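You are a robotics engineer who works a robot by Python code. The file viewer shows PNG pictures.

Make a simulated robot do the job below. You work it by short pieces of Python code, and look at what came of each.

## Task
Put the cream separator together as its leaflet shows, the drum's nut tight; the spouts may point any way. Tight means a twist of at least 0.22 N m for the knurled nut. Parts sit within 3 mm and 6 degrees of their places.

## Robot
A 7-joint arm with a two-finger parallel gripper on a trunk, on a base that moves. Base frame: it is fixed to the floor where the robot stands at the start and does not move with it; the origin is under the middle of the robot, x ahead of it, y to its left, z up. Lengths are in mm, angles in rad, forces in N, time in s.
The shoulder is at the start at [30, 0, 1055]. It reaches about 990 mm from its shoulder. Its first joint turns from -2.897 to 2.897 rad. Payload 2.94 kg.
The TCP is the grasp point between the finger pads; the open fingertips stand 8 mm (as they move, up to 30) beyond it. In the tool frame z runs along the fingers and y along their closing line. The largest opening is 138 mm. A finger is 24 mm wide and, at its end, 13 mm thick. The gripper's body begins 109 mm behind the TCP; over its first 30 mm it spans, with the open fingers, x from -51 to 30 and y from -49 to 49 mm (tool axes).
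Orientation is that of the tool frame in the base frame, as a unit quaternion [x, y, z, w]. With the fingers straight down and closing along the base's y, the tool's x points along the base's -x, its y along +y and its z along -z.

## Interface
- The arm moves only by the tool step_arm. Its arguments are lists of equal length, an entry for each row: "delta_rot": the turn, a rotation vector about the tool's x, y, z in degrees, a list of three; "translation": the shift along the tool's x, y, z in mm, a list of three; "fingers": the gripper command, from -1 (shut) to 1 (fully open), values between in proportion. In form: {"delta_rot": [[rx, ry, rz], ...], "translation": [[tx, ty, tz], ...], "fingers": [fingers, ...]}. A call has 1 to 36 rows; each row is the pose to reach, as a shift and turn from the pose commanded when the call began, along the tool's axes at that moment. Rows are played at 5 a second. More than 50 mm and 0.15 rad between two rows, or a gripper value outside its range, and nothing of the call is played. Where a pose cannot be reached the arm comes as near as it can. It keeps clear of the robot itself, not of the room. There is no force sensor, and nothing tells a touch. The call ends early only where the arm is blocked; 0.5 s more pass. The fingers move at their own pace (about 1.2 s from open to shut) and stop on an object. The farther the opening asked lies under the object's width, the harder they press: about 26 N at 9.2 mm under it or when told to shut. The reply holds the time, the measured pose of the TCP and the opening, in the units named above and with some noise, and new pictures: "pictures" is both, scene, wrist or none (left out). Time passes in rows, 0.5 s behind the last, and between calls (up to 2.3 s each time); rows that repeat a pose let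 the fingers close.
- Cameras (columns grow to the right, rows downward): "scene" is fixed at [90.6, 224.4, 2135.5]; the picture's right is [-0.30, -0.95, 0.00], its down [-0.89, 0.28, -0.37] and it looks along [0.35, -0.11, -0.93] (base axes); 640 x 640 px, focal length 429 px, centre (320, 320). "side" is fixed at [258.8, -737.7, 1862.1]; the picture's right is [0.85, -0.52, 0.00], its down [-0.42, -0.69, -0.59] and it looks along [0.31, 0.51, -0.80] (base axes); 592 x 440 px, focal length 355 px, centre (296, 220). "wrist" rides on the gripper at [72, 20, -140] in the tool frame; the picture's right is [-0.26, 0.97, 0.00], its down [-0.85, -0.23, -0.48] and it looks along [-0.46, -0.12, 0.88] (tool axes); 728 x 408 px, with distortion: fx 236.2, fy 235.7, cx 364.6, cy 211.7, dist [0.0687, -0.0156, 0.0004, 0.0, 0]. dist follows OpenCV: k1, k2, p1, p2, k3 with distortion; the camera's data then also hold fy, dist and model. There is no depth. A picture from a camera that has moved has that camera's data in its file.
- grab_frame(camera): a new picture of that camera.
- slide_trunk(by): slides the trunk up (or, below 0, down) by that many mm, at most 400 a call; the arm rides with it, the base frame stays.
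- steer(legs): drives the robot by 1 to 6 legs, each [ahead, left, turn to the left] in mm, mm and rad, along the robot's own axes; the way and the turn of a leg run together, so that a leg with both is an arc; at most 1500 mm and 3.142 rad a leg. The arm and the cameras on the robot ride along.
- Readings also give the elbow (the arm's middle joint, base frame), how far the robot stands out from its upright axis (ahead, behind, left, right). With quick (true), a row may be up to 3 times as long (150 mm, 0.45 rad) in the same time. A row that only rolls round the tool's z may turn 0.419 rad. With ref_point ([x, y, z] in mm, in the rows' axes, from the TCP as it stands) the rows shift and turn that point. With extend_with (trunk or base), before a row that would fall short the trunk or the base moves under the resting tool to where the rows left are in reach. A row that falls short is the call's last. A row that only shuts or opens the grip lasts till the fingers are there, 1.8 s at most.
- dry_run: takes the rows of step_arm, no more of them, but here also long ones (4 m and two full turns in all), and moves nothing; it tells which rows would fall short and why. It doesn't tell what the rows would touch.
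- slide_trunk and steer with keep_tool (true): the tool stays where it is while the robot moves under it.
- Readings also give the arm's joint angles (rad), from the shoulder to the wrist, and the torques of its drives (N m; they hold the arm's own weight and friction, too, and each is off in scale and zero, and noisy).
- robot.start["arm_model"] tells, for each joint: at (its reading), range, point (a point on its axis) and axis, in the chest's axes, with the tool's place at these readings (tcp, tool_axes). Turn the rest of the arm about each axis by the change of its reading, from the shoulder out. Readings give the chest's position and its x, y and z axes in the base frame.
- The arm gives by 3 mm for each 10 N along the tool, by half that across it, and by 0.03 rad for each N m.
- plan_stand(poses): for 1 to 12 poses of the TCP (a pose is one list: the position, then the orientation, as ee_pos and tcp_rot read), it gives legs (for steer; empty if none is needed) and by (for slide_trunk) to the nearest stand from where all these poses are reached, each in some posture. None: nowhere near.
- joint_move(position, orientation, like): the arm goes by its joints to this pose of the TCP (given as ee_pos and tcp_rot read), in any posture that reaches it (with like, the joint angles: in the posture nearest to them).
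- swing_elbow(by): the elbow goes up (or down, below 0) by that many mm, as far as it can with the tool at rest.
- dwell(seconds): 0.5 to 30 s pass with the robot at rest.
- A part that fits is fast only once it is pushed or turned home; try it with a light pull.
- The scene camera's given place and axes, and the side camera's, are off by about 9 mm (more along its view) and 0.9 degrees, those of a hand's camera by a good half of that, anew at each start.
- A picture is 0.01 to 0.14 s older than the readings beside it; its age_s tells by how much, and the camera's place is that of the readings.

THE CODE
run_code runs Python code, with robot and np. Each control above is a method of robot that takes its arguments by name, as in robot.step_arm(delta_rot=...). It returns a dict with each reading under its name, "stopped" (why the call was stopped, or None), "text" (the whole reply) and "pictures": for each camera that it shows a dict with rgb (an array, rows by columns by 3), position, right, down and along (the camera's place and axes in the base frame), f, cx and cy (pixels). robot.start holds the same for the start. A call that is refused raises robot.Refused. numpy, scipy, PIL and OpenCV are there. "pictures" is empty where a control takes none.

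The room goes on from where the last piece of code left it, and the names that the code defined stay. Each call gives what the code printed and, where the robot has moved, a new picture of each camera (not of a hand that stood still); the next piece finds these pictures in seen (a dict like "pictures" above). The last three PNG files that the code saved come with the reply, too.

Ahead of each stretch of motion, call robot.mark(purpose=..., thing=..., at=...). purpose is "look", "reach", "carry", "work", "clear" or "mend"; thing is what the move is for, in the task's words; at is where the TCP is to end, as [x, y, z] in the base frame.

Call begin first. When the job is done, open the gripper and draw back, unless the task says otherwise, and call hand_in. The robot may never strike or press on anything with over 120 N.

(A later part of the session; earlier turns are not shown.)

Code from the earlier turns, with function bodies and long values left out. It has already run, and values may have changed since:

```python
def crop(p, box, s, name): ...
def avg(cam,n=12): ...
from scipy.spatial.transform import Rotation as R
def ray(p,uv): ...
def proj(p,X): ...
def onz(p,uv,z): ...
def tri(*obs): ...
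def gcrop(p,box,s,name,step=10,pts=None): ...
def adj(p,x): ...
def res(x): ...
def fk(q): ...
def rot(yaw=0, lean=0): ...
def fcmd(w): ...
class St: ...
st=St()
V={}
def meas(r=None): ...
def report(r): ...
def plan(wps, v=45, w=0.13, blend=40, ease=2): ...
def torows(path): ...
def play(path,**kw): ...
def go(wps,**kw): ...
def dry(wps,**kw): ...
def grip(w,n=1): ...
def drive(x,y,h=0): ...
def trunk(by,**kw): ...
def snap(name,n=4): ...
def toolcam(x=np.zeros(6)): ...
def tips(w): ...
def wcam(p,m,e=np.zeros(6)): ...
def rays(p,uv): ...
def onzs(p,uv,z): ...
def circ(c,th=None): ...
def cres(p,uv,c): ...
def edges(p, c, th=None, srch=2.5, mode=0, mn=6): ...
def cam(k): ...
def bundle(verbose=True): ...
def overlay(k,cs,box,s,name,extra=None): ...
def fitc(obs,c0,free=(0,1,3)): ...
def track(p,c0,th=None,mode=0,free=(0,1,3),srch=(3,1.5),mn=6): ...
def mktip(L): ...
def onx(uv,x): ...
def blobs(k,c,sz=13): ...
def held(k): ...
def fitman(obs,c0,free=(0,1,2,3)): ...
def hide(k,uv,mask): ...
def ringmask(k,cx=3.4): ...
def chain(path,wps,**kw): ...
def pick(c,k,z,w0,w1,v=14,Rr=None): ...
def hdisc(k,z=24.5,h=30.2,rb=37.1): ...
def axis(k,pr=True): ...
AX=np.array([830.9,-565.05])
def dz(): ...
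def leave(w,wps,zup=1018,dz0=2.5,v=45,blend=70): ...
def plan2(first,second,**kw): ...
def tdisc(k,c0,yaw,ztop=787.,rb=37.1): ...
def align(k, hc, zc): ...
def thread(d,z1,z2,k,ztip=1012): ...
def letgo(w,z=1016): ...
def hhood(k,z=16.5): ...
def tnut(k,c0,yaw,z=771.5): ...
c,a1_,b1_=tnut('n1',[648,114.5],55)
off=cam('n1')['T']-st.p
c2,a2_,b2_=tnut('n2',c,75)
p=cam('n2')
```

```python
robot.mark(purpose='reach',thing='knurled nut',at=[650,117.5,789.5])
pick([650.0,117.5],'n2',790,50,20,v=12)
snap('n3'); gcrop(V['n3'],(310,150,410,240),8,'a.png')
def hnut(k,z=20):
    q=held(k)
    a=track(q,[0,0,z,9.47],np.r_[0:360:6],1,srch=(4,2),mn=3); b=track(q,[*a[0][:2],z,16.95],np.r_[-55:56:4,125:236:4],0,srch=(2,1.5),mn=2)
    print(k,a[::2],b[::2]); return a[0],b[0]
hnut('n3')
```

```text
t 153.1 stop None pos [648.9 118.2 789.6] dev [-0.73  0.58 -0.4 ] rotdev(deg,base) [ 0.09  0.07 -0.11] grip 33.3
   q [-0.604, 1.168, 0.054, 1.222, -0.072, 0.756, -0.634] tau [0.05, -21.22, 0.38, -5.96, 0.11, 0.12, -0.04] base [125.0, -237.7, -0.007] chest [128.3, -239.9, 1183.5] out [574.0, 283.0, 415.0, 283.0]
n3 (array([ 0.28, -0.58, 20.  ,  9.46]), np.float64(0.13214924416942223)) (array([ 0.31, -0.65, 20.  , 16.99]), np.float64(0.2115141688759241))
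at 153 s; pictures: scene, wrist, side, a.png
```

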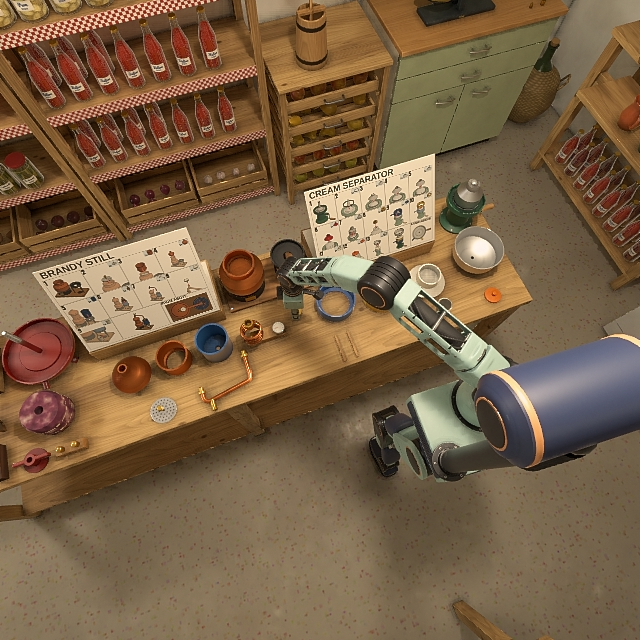

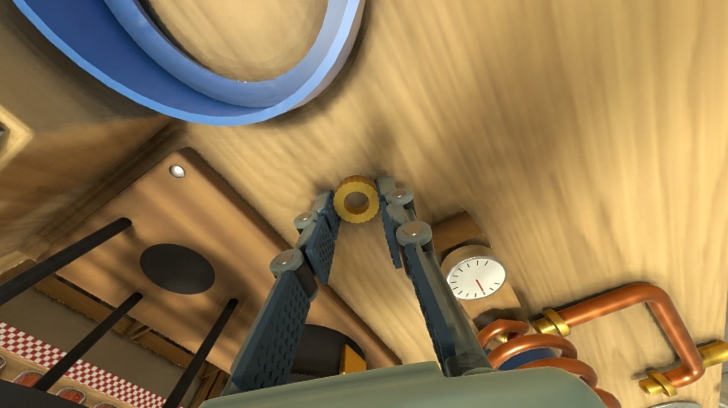

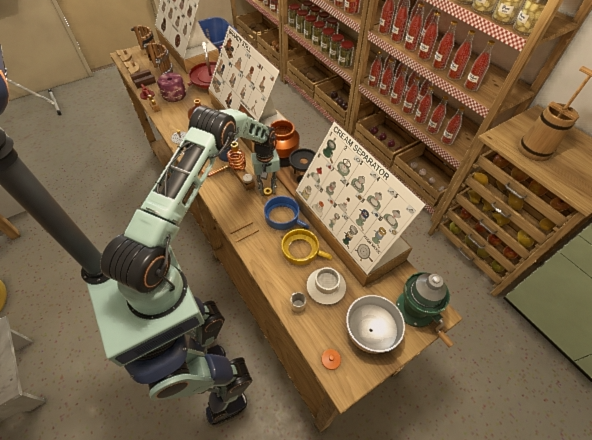

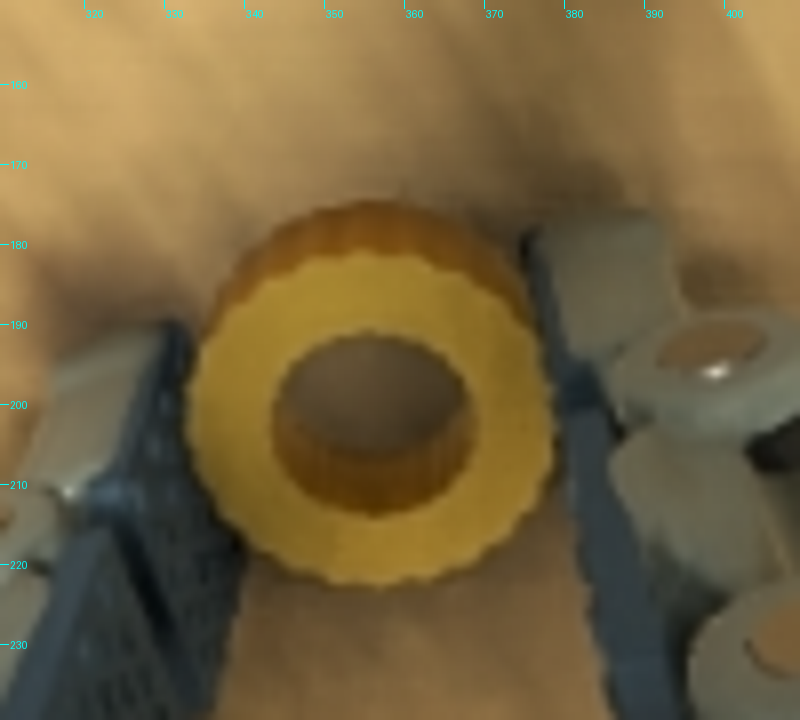

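```python
robot.mark(purpose='carry',thing='knurled nut onto the spindle',at=[831,-565,1005])
go([((648,116,860),None,None),((625,100,930),rot(85),None)],v=35,blend=40)
drive(135,-555)
wp=[((660,-520,1040),rot(120),None),((831,-565,1036),rot(148),None),((831,-565,1020),rot(150),None)]
dry(wp,blend=80,v=42)
go(wp,blend=80,v=42)
snap('n4'); gcrop(V['n4'],(280,80,440,260),5.5,'a.png'); hnut('n4')
def axis2(k,yaw):
    p=cam(k); out=[]
    for nm,c0,th,md in (('rim',[*AX,888.9,63.0],np.r_[120:260:4],1),('plate',[*AX,885,46.25],np.r_[150:240:4],-1),('hoodtop',[*AX,966.3,20.15],np.r_[130:250:4],0),('shoulder',[*AX,923.3,44],np.r_[110:270:4],0)):
        try:
            a=track(p,c0,th+yaw,md,srch=(4,2),free=(0,1),mn=2); print(k,nm,a[0],len(a[1]),round(a[2],2)); out.append(a[0])
        except Exception as e: print(nm,'fail')
    print('T',p['T'],'nut',p['T']+p['RT']@np.array([.3,-.6,33]),'tool z',p['RT'][:,2].round(4).tolist()); return out
o=axis2('n4',150)
```

```text
t 154.9 stop None pos [624.8 100.4 929.1] dev [-0.2  0.4 -0.9] rotdev(deg,base) [0.01 0.16 0.06] grip 33.3
   q [-0.557, 0.834, 0.119, 1.44, -0.112, 0.874, -0.782] tau [-0.43, -20.03, 0.48, -6.74, -0.02, -0.06, -0.02] base [125.1, -237.8, -0.007] chest [128.4, -240.0, 1183.4] out [549.0, 283.0, 395.0, 283.0]
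t 158.3 stop None pos [ 634.4 -210.8  928.4] dev [0. 0. 0.] rotdev(deg,base) [0. 0. 0.] grip 33.3
   q [-0.559, 0.833, 0.117, 1.443, -0.112, 0.873, -0.78] tau [0.06, -19.77, 0.35, -7.28, -0.05, 0.01, 0.02] base [136.8, -550.2, -0.005] chest [138.6, -553.2, 1183.4] out [549.0, 283.0, 395.0, 283.0]
every row is in reach
t 161.5 stop None pos [ 831.2 -566.5 1021.9] dev [ 0.2 -1.5  1.9] rotdev(deg,base) [ 0.03  0.11 -0.27] grip 33.3
   q [0.162, 0.998, 0.349, 0.869, -0.298, 1.316, -2.506] tau [0.4, -22.66, 1.7, -7.76, 0.0, -0.1, 0.02] base [136.7, -550.4, -0.005] chest [138.8, -553.5, 1183.4] out [769.0, 283.0, 283.0, 283.0]
n4 (array([ 0.32, -0.56, 20.  ,  9.37]), np.float64(0.28001080024298186)) (array([ 0.23, -0.64, 20.  , 17.06]), np.float64(0.21143953504437843))
n4 rim [ 829.69 -564.2   888.9    63.  ] 35 0.14
n4 plate [ 827.6  -566.23  885.     46.25] 20 0.86
n4 hoodtop [ 829.16 -564.65  966.3    20.15] 30 0.33
n4 shoulder [ 829.02 -564.41  923.3    44.  ] 39 0.41
T [ 832.18 -566.17 1021.79] nut [ 832.64 -565.73  988.79] tool z [-0.003, 0.0022, -1.0]
at 161 s; pictures: scene, wrist, side, a.png
```

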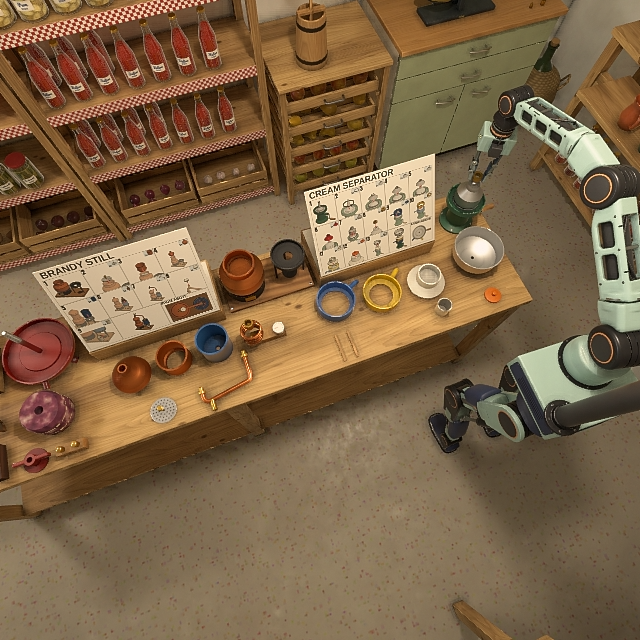

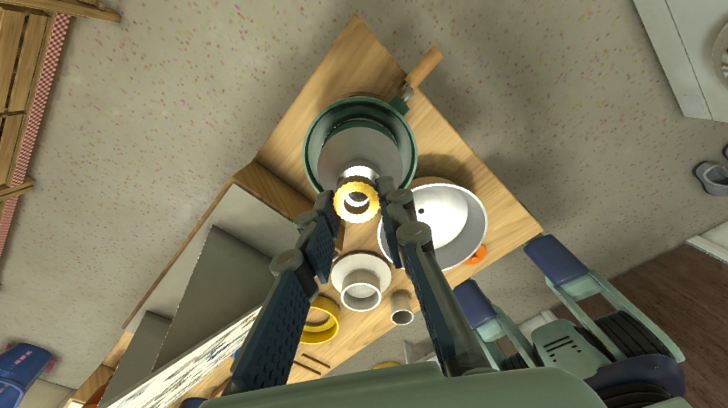

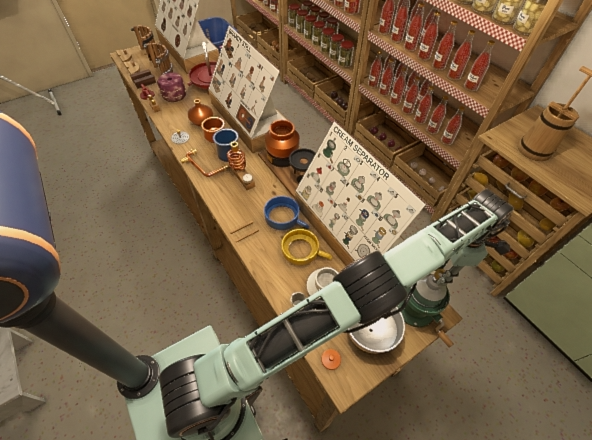

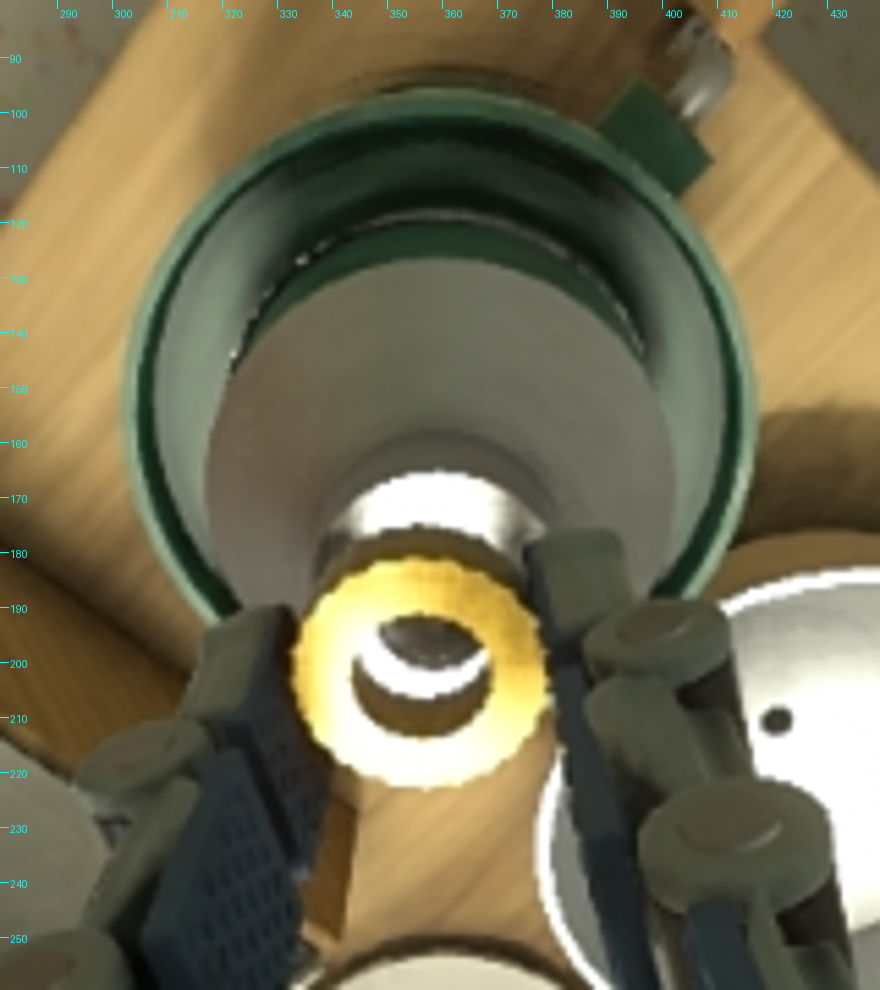

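```python
t=st.p+[-3.2,1.3,0]
go([((t[0],t[1],1013),None,None),((t[0],t[1],1001),None,None)],v=4,blend=2,ease=1)
snap('n5'); gcrop(V['n5'],(300,130,420,240),8,'a.png'); hnut('n5'); o=axis2('n5',150)
```

```text
t 162.9 stop None pos [ 827.1 -564.9 1006.6] dev [-0.7 -1.2  5.6] rotdev(deg,base) [ 0.11 -0.03 -0.38] grip 32.7
   q [0.166, 0.997, 0.347, 0.922, -0.3, 1.267, -2.496] tau [1.32, -19.78, 0.8, -6.37, -0.34, 0.07, -0.04] base [136.8, -550.3, -0.005] chest [138.4, -553.4, 1183.5] out [764.0, 283.0, 283.0, 283.0]
n5 (array([ 0.08, -0.54, 20.  ,  9.36]), np.float64(0.1535242446462497)) (array([-0.07, -0.67, 20.  , 17.07]), np.float64(0.24394489861991442))
n5 rim [ 829.7  -564.33  888.9    63.  ] 35 0.26
n5 plate [ 828.46 -565.78  885.     46.25] 22 0.95
n5 hoodtop [ 828.9  -564.36  966.3    20.15] 30 0.13
n5 shoulder [ 829.   -564.45  923.3    44.  ] 38 0.45
T [ 828.55 -564.05 1006.66] nut [ 829.09 -563.63  973.66] tool z [-0.0007, 0.0017, -1.0]
at 163 s; pictures: scene, wrist, side, a.png
```

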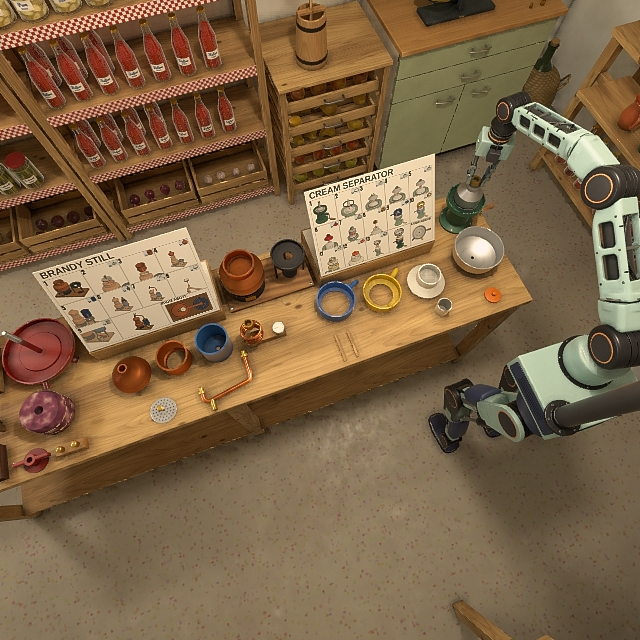

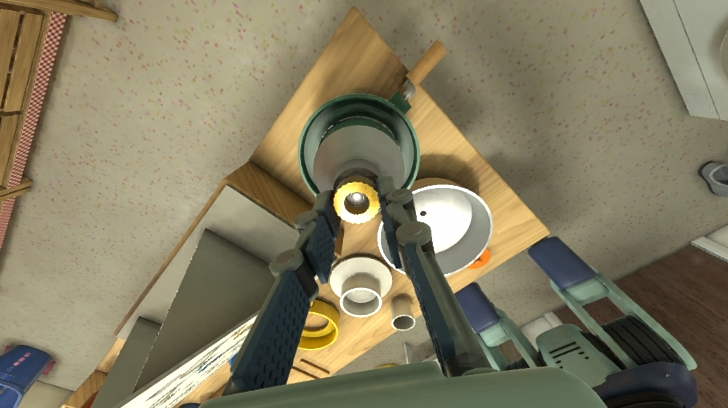

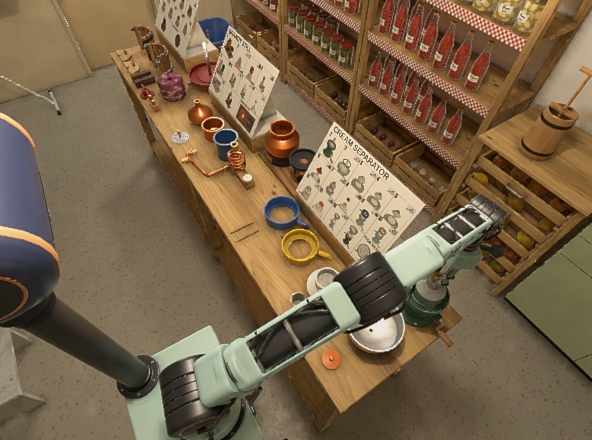

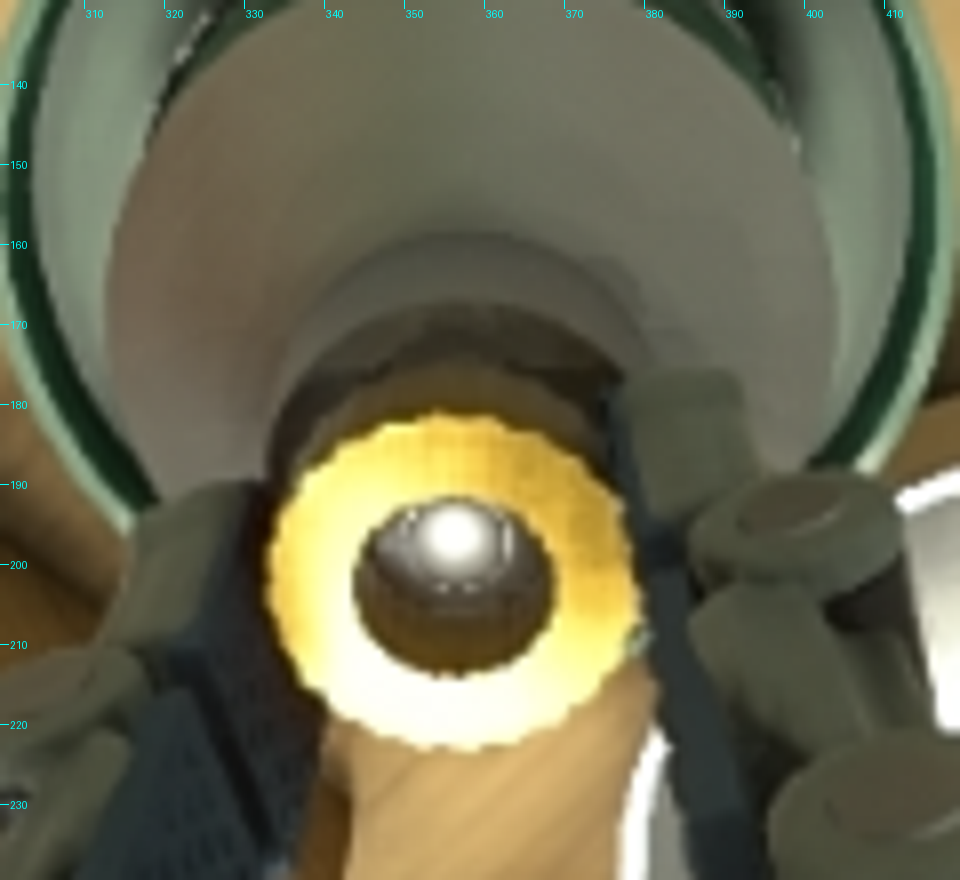

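```python
st.yaw=150.; NO=np.array([.5,-.4,0])
NC=st.p+st.R.apply(NO)
def turn(yaw1,z1=None,step=8.,w=None):
    n=int(np.ceil(abs(yaw1-st.yaw)/step)); z0=st.p[2]; z1=z0 if z1 is None else z1; path=[]
    for s in np.arange(1,n+1)/n:
        Rr=rot(st.yaw+(yaw1-st.yaw)*s); p=NC-Rr.apply(NO); p[2]=z0+(z1-z0)*s; path.append((p,Rr,st.w if w is None else w))
    st.yaw=yaw1; return path
def gap(k):
    # height of the tool from the size and place of hood and rim in the picture
    p=cam(k); print(k,'T',p['T'],'yaw err',np.degrees((R.from_matrix(p['RT'])*st.R.inv()).as_rotvec()),'tau7',st.r['joint torques'][6])
robot.mark(purpose='work',thing='knurled nut, screwed down',at=[829,-564,999])
play(turn(30,1000.5)); snap('n6'); gap('n6'); gcrop(V['n6'],(300,130,420,240),8,'a.png'); hnut('n6'); o=axis2('n6',30)
```

```text
t 166.3 stop None pos [ 830.6 -564.7 1004.4] dev [ 1.93 -1.69  3.9 ] rotdev(deg,base) [-0.05 -0.25  0.27] grip 32.1
   q [-0.021, 0.981, -0.079, 0.915, 0.07, 1.241, -0.578] tau [1.66, -19.16, -1.91, -5.1, -0.44, 0.63, 0.03] base [136.7, -550.4, -0.005] chest [138.0, -553.3, 1183.1] out [743.0, 283.0, 283.0, 283.0]
n6 T [ 830.81 -564.34 1004.53] yaw err [ 0.   -0.29  0.42] tau7 0.03
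n6 (array([-0.68, -0.68, 20.  ,  9.45]), np.float64(0.22008426490765404)) (array([-0.58, -0.86, 20.  , 16.98]), np.float64(0.35757945310183387))
n6 rim [ 830.31 -564.99  888.9    63.  ] 34 0.13
n6 plate [ 830.41 -565.11  885.     46.25] 22 0.57
n6 hoodtop [ 830.52 -565.46  966.3    20.15] 27 0.13
n6 shoulder [ 830.86 -565.5   923.3    44.  ] 38 0.29
T [ 830.81 -564.34 1004.53] nut [ 831.02 -565.01  971.53] tool z [0.0051, 0.0, -1.0]
at 166 s; pictures: scene, wrist, side, a.png
```

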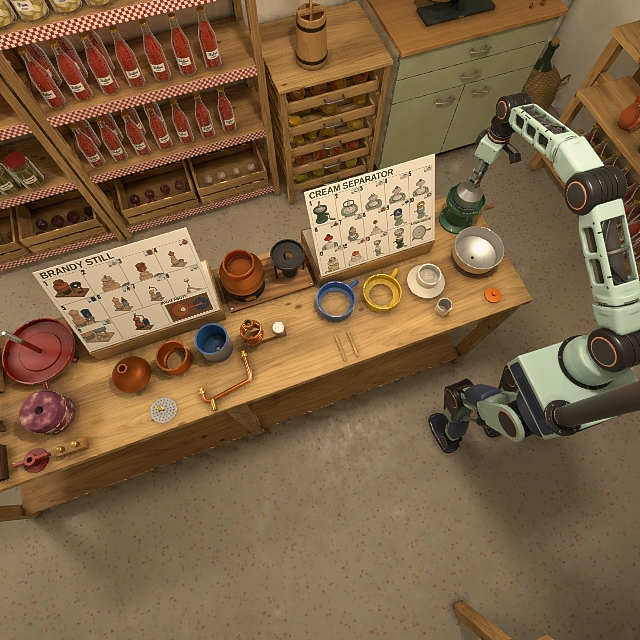

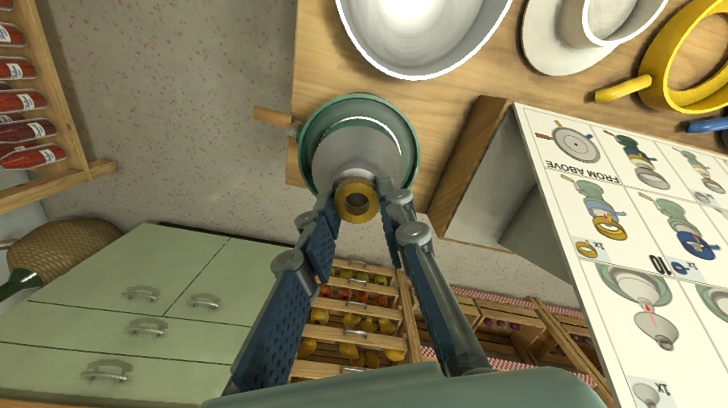

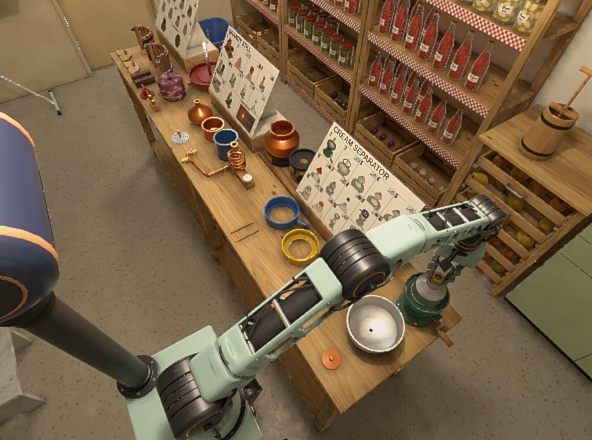

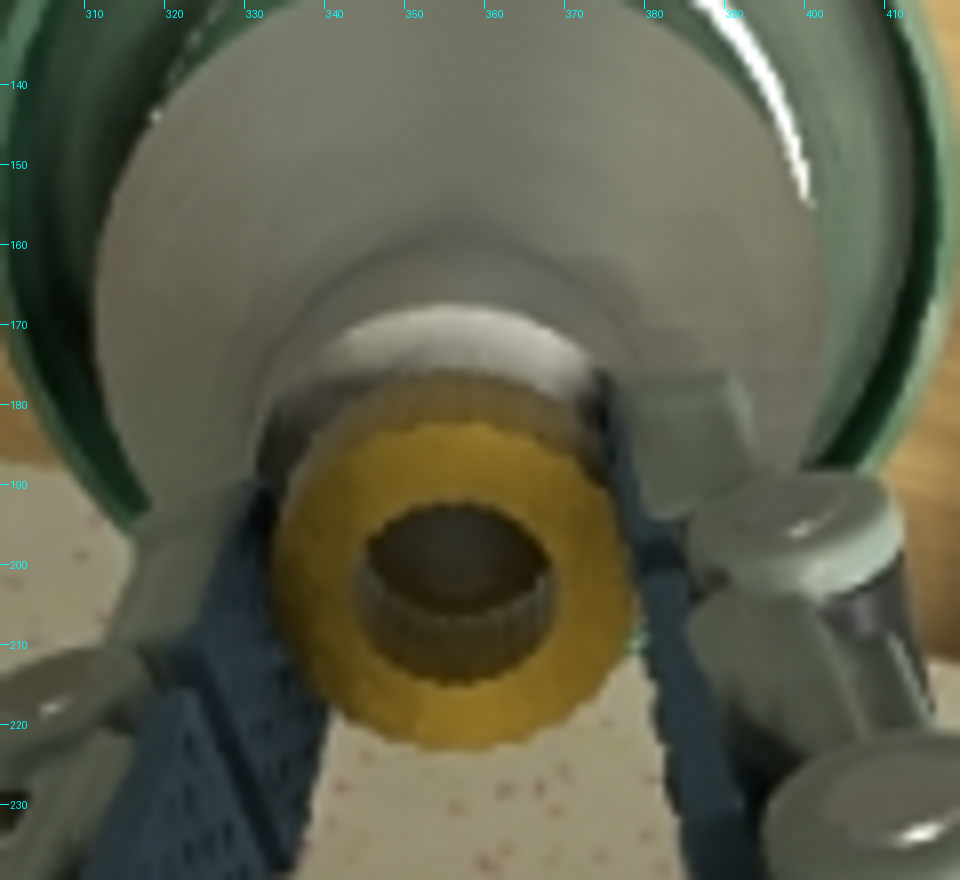

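```python
NC=NC+[0.8,0,0]; NO=np.array([0,-.4,0])
play(turn(-70,999.5)); snap('n7'); gap('n7'); hnut('n7'); o=axis2('n7',-70)
if abs(st.r['joint torques'][6])<.15:
    play(turn(-160,998.3)); snap('n8'); gap('n8'); hnut('n8'); o=axis2('n8',-160); gcrop(V['n8'],(300,130,420,240),8,'a.png')
```

```text
t 169.4 stop None pos [ 829.3 -566.3 1004.2] dev [-0.31 -2.83  4.7 ] rotdev(deg,base) [-0.38 -0.15  0.11] grip 32.1
   q [-0.15, 1.014, -0.387, 0.906, 0.335, 1.272, 1.056] tau [-0.41, -18.42, -1.89, -5.48, 0.35, -0.21, 0.02] base [136.7, -550.4, -0.005] chest [137.5, -553.6, 1183.2] out [746.0, 283.0, 283.0, 283.0]
n7 T [ 830.38 -566.21 1004.21] yaw err [-0.38 -0.1   0.07] tau7 0.02
n7 (array([-0.61, -0.66, 20.  ,  9.5 ]), np.float64(0.26885452909815655)) (array([-0.51, -0.88, 20.  , 17.01]), np.float64(0.2956122482873659))
n7 rim [ 830.12 -566.13  888.9    63.  ] 35 0.12
n7 plate [ 830.05 -566.1   885.     46.25] 23 0.11
n7 hoodtop [ 829.65 -566.94  966.3    20.15] 29 0.19
n7 shoulder [ 829.88 -567.38  923.3    44.  ] 38 0.42
T [ 830.38 -566.21 1004.21] nut [ 829.77 -566.36  971.21] tool z [0.0017, -0.0067, -1.0]
t 172.2 stop None pos [ 827.  -565.1 1002.7] dev [-2.37 -1.12  4.4 ] rotdev(deg,base) [-0.15  0.21  0.28] grip 32.1
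   q [-0.248, 1.063, -0.637, 0.906, 0.562, 1.319, 2.529] tau [1.23, -18.36, -4.22, -6.11, 0.19, -1.54, 0.08] base [136.7, -550.4, -0.005] chest [137.5, -553.4, 1183.4] out [787.0, 283.0, 283.0, 283.0]
n8 T [ 827.89 -564.95 1003.81] yaw err [-0.21  0.23  0.35] tau7 0.08
n8 (array([-0.71, -0.59, 20.  ,  9.47]), np.float64(0.479645541465354)) (array([-0.62, -0.76, 20.  , 17.02]), np.float64(0.3838068003422449))
n8 rim [ 828.3 -564.5  888.9   63. ] 35 0.15
n8 plate [ 828.32 -563.8   885.     46.25] 18 0.19
n8 hoodtop [ 827.64 -565.36  966.3    20.15] 29 0.29
n8 shoulder [ 834.15 -565.71  923.3    44.  ] 37 1.17
T [ 827.89 -564.95 1003.81] nut [ 827.83 -564.4   970.81] tool z [-0.004, -0.0037, -1.0]
at 172 s; pictures: scene, wrist, side, a.png
```

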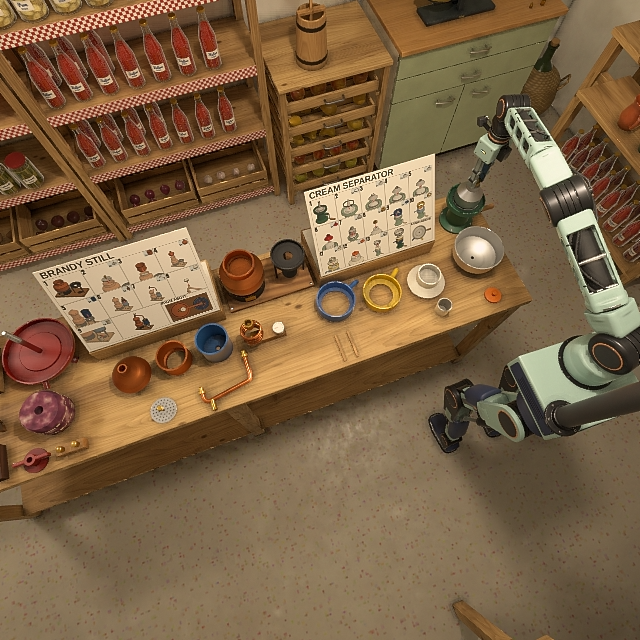

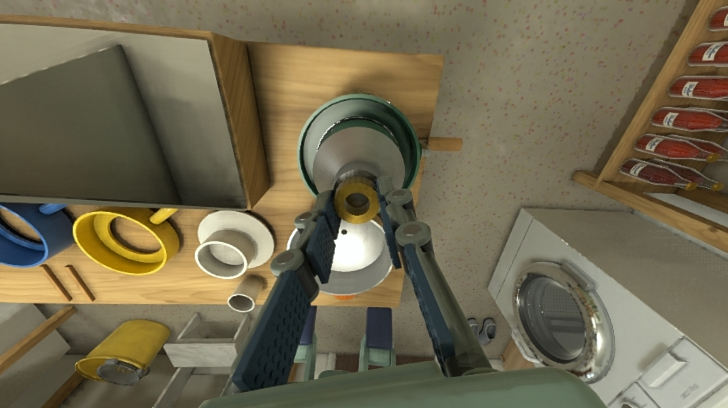

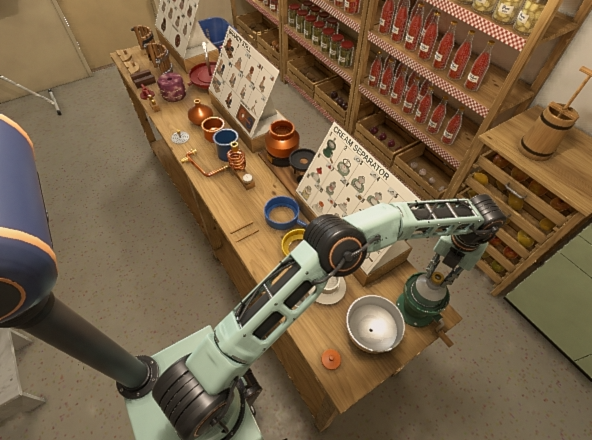

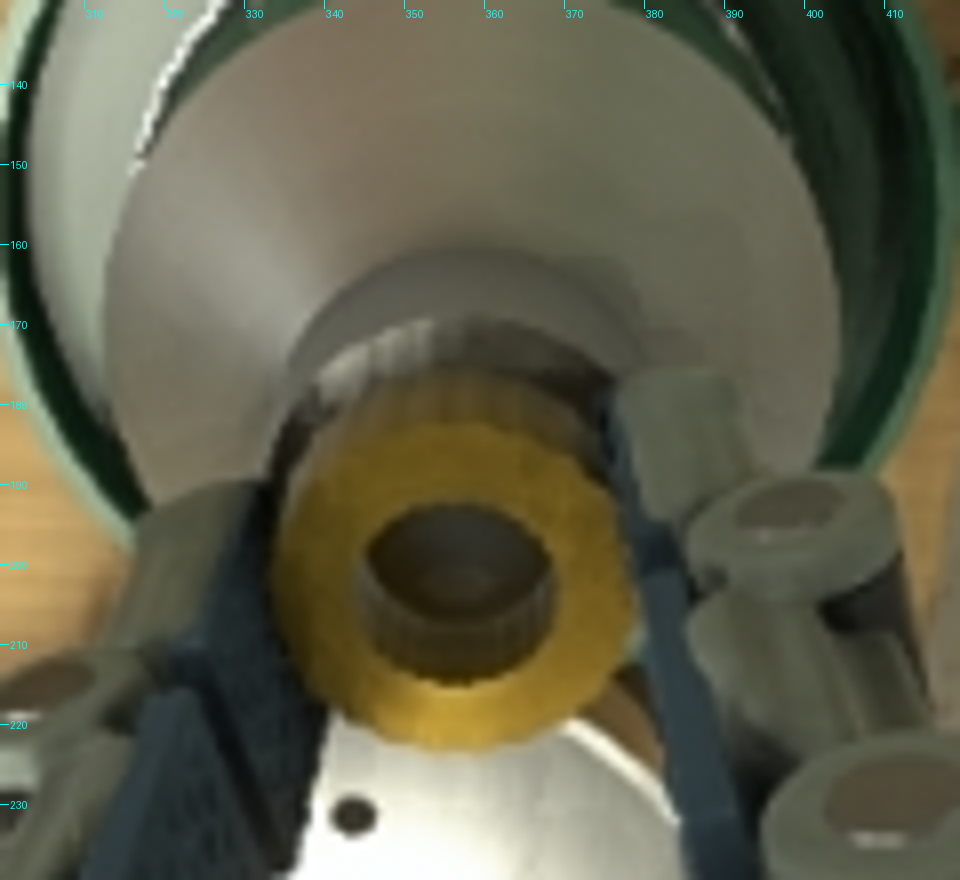

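```python
robot.mark(purpose='work',thing='knurled nut, light pull to check the thread',at=[829,-564,1006])
go([((st.p[0]-.7,st.p[1],1007),None,None)],v=5,ease=0)
snap('n9'); gap('n9'); hnut('n9'); o=axis2('n9',-160); gcrop(V['n9'],(300,130,420,240),8,'a.png')
```

```text
t 172.8 stop None pos [ 827.1 -565.1 1002.8] dev [-1.57 -1.12 -4.2 ] rotdev(deg,base) [-0.33  0.52  0.15] grip 32.1
   q [-0.25, 1.058, -0.639, 0.909, 0.56, 1.323, 2.532] tau [0.58, -27.72, -6.48, -9.8, -0.18, -0.55, -0.02] base [136.8, -550.4, -0.005] chest [138.5, -552.6, 1183.7] out [788.0, 283.0, 283.0, 283.0]
n9 T [ 828.   -565.62 1004.12] yaw err [-0.33  0.46  0.08] tau7 -0.02
n9 (array([-0.79, -0.62, 20.  ,  9.45]), np.float64(0.31638246339713016)) (array([-0.73, -0.71, 20.  , 16.99]), np.float64(0.35833054924753793))
n9 rim [ 828.3  -565.42  888.9    63.  ] 35 0.13
n9 plate [ 828.39 -564.88  885.     46.25] 20 0.19
n9 hoodtop [ 834.89 -566.67  966.3    20.15] 29 0.72
n9 shoulder [ 827.38 -566.13  923.3    44.  ] 39 0.45
T [ 828.   -565.62 1004.12] nut [ 827.81 -565.14  971.11] tool z [-0.008, -0.0057, -1.0]
at 173 s; pictures: scene, wrist, side, a.png
```

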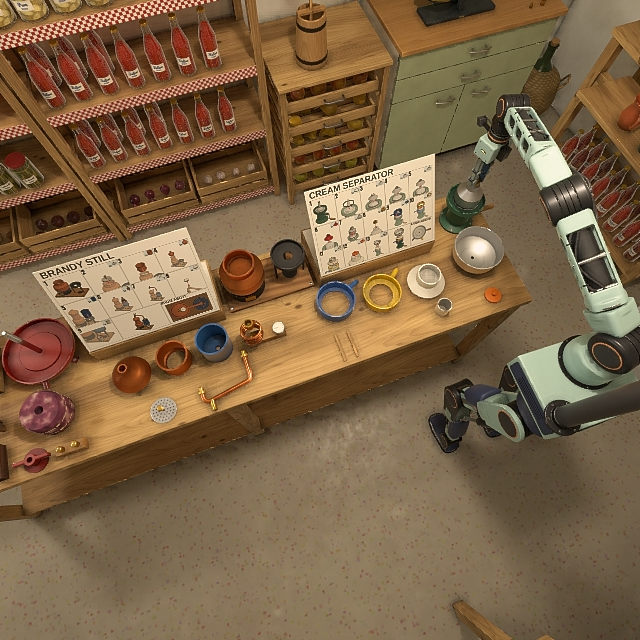

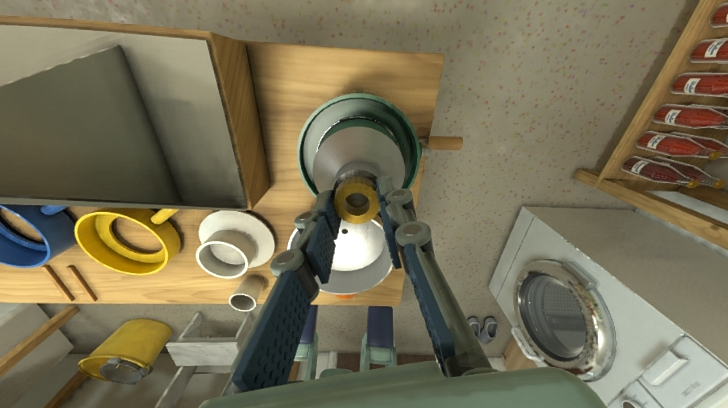

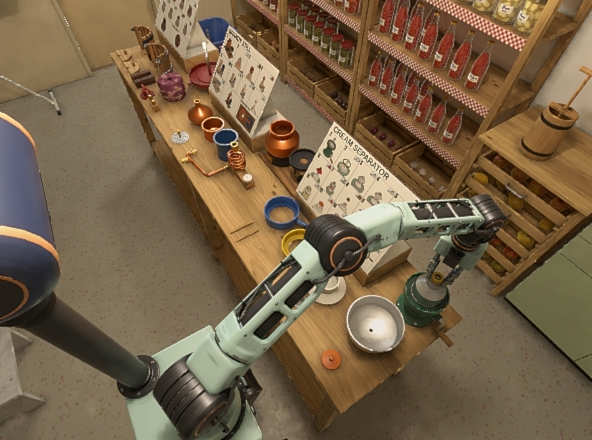

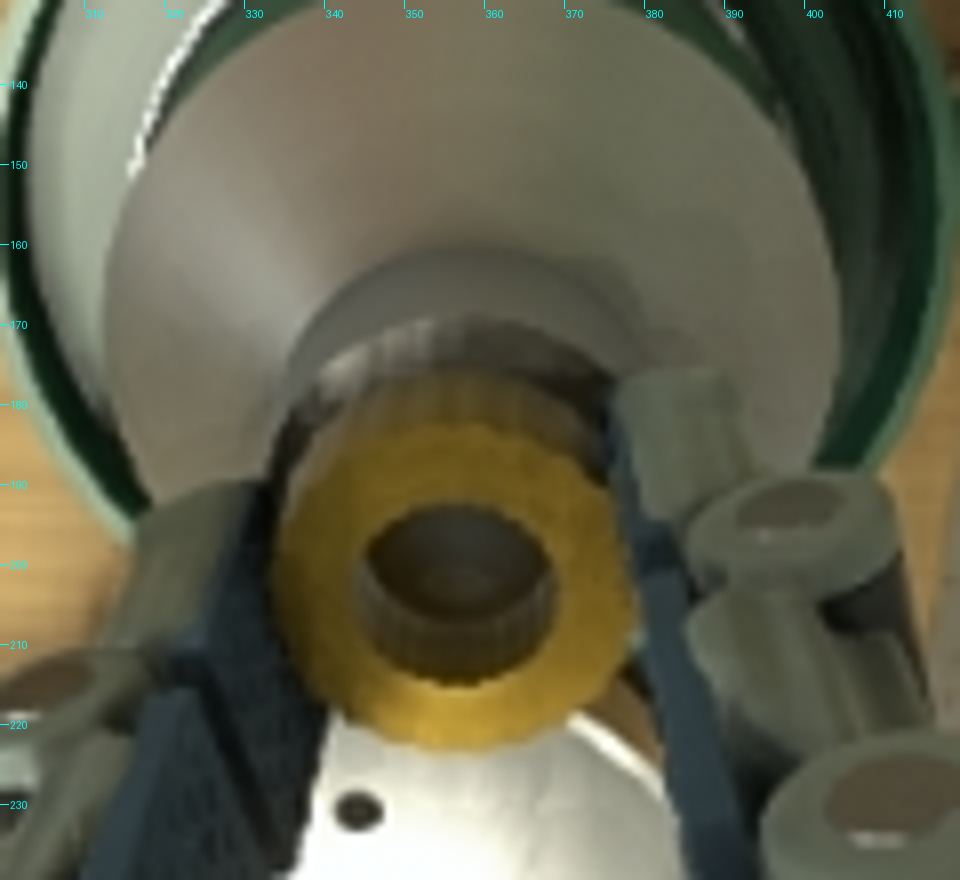

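```python
robot.mark(purpose='work',thing='knurled nut, screwed down',at=[829,-564,999])
pc=np.array([828.7,-563.6,1002.5])
def roll(yaw1,w,step=23.):
    n=int(np.ceil(abs(yaw1-st.yaw)/step)); 
    path=[(st.p.copy(),rot(st.yaw+(yaw1-st.yaw)*s),float(w)) for s in np.arange(1,n+1)/n]; st.yaw=yaw1; return path
play([(pc,st.R,20.),(pc,st.R,50.)])
play(roll(158,50))
snap('n10'); gap('n10'); hnut('n10'); o=axis2('n10',158); gcrop(V['n10'],(300,130,420,240),8,'a.png')
```

```text
t 173.6 stop None pos [ 828.6 -564.9 1003.8] dev [-0.1 -1.3  1.3] rotdev(deg,base) [0.   0.   0.04] grip 49.8
   q [-0.248, 1.054, -0.635, 0.918, 0.565, 1.311, 2.527] tau [0.04, -21.8, -4.32, -6.88, 0.08, -0.06, -0.01] base [136.8, -550.4, -0.005] chest [138.5, -553.1, 1184.4] out [788.0, 283.0, 283.0, 283.0]
t 176.9 stop None pos [ 829.  -566.2 1003.7] dev [ 0.3 -2.6  1.2] rotdev(deg,base) [-0.22  0.04 -0.01] grip 50.0
   q [0.178, 1.007, 0.377, 0.922, -0.333, 1.265, -2.627] tau [-0.23, -21.71, 2.11, -8.14, 0.06, 0.06, -0.06] base [136.7, -550.4, -0.005] chest [138.3, -553.2, 1184.5] out [774.0, 283.0, 283.0, 283.0]
n10 T [ 829.3  -566.21 1003.16] yaw err [-0.07  0.07  0.06] tau7 -0.06
n10 (array([-1.88, -1.56, 20.  ,  9.45]), np.float64(0.20770743999610194)) (array([-2.03, -1.6 , 20.  , 17.25]), np.float64(0.5066913418730202))
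n10 rim [ 829.53 -565.06  888.9    63.  ] 35 0.09
n10 plate [ 830.05 -564.64  885.     46.25] 16 0.15
n10 hoodtop [ 828.9  -565.33  966.3    20.15] 30 0.14
n10 shoulder [ 828.77 -565.41  923.3    44.  ] 37 0.43
T [ 829.3  -566.21 1003.16] nut [ 829.76 -565.8   970.16] tool z [-0.0013, -0.0012, -1.0]
at 177 s; pictures: scene, wrist, side, a.png
```

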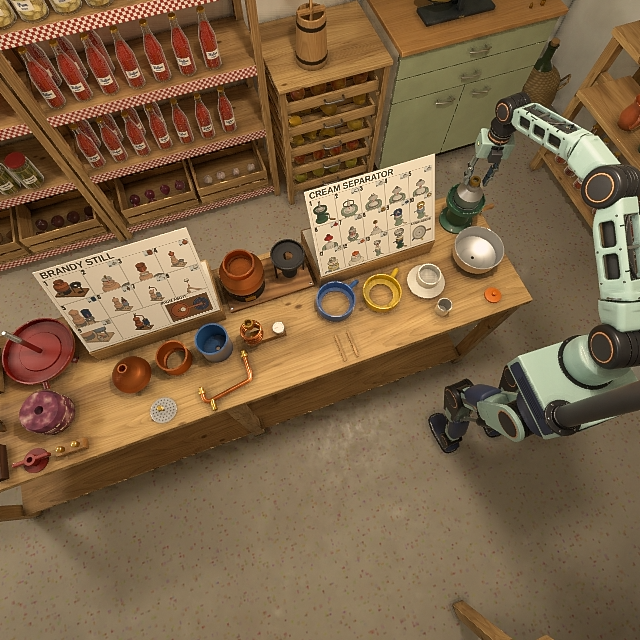

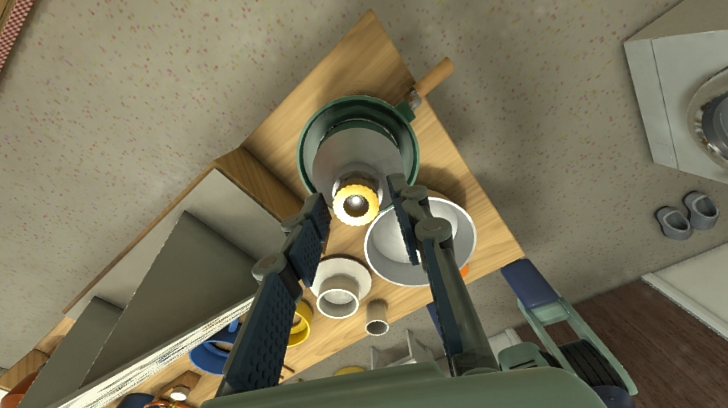

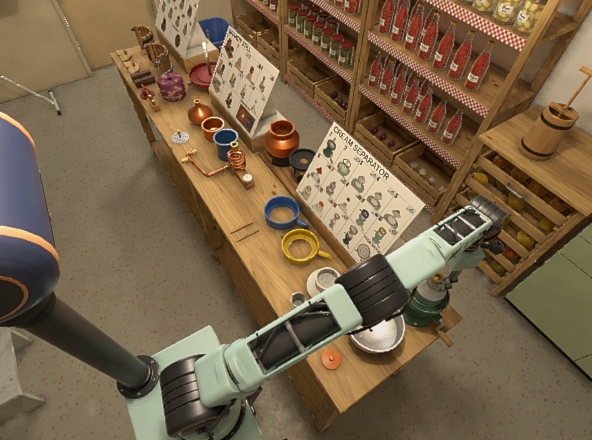

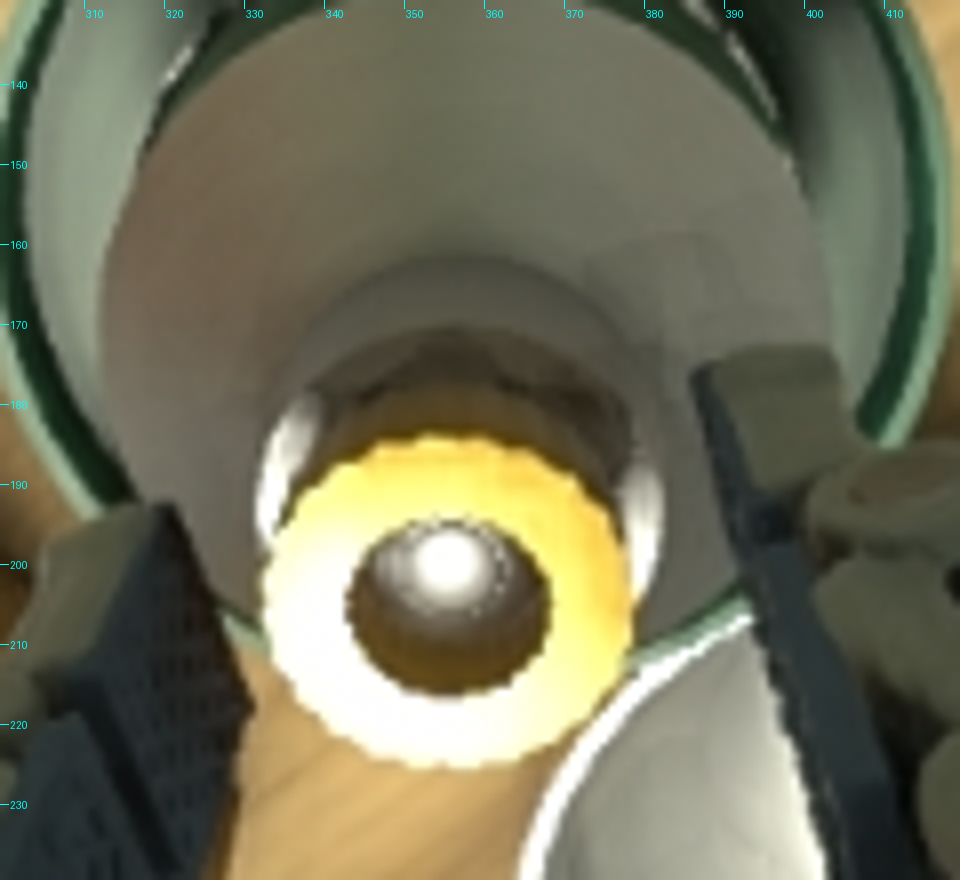

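```python
pc=st.p+st.R.apply([-.7,-.9,0])+[0,0,1.0]
play([(pc,st.R,48.),(pc,st.R,18.),(pc,st.R,18.)])
snap('n11'); gap('n11'); hnut('n11')
NO=np.zeros(3); NC=st.p.copy()
for i,(y1,z1) in enumerate(((50,1001.5),(-55,1000.3),(-160,999.2))):
    play(turn(y1,z1,step=8.4)); k='n12_%d'%i; snap(k); gap(k); hnut(k)
    if abs(st.r['joint torques'][6])>.15 or st.r['stopped']: break
gcrop(V[k],(300,130,420,240),8,'a.png')
```

```text
t 178.0 stop None pos [ 828.8 -563.5 1005.2] dev [ 0.41 -1.    1.7 ] rotdev(deg,base) [0.13 0.09 0.21] grip 33.1
   q [0.178, 1.005, 0.377, 0.918, -0.332, 1.269, -2.628] tau [1.25, -21.75, 1.38, -7.23, -0.34, 0.32, 0.01] base [136.8, -550.4, -0.005] chest [138.4, -553.0, 1184.5] out [774.0, 283.0, 283.0, 283.0]
n11 T [ 829.72 -563.42 1005.08] yaw err [0.05 0.02 0.17] tau7 0.01
n11 (array([-1.41, -0.49, 20.  ,  9.35]), np.float64(0.2610722909526364)) (array([-1.51, -0.66, 20.  , 17.1 ]), np.float64(0.4541796966100061))
t 181.0 stop None pos [ 828.4 -564.3 1003.5] dev [ 0.01 -1.8   2.  ] rotdev(deg,base) [ 0.15 -0.31 -0.2 ] grip 33.1
   q [0.014, 0.974, 0.0, 0.925, 0.0, 1.236, -0.887] tau [-0.23, -20.13, -0.15, -5.61, 0.13, 0.95, 0.03] base [136.8, -550.4, -0.005] chest [138.3, -553.1, 1182.5] out [746.0, 283.0, 283.0, 283.0]
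n12_0 T [ 829.29 -564.16 1003.89] yaw err [ 0.14 -0.34 -0.05] tau7 0.03
n12_0 (array([-1.47, -0.6 , 20.  ,  9.42]), np.float64(0.1382708172114171)) (array([-1.4 , -0.74, 20.  , 16.94]), np.float64(0.351254676605965))
t 183.9 stop None pos [ 830.  -564.7 1003.4] dev [ 1.61 -2.2   3.1 ] rotdev(deg,base) [-0.15 -0.05 -0.13] grip 32.7
   q [-0.127, 1.0, -0.326, 0.916, 0.286, 1.262, 0.817] tau [-0.95, -19.59, -0.85, -5.75, 0.52, 0.59, 0.04] base [136.8, -550.4, -0.005] chest [138.0, -553.3, 1182.5] out [747.0, 283.0, 283.0, 283.0]
n12_1 T [ 830.38 -564.58 1003.87] yaw err [-0.05 -0.16  0.05] tau7 0.04
n12_1 (array([-1.96, -0.56, 20.  ,  9.44]), np.float64(0.13625830013681142)) (array([-1.91, -0.61, 20.  , 16.86]), np.float64(0.26382956073380076))
t 186.8 stop None pos [ 829.8 -564.6 1002.9] dev [ 1.41 -2.1   3.7 ] rotdev(deg,base) [-0.07 -0.25 -0.42] grip 32.7
   q [-0.262, 1.056, -0.66, 0.927, 0.583, 1.307, 2.527] tau [-0.61, -18.91, -3.42, -4.97, 0.12, 0.75, 0.01] base [136.7, -550.4, -0.005] chest [138.0, -553.1, 1182.4] out [787.0, 283.0, 283.0, 283.0]
n12_2 T [ 829.93 -564.9  1003.08] yaw err [-0.17 -0.28 -0.34] tau7 0.01
n12_2 (array([-1.85, -0.5 , 20.  ,  9.45]), np.float64(0.42038788045300934)) (array([-1.83, -0.76, 20.  , 16.98]), np.float64(0.4225467955826663))
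at 187 s; pictures: scene, wrist, side, a.png
```

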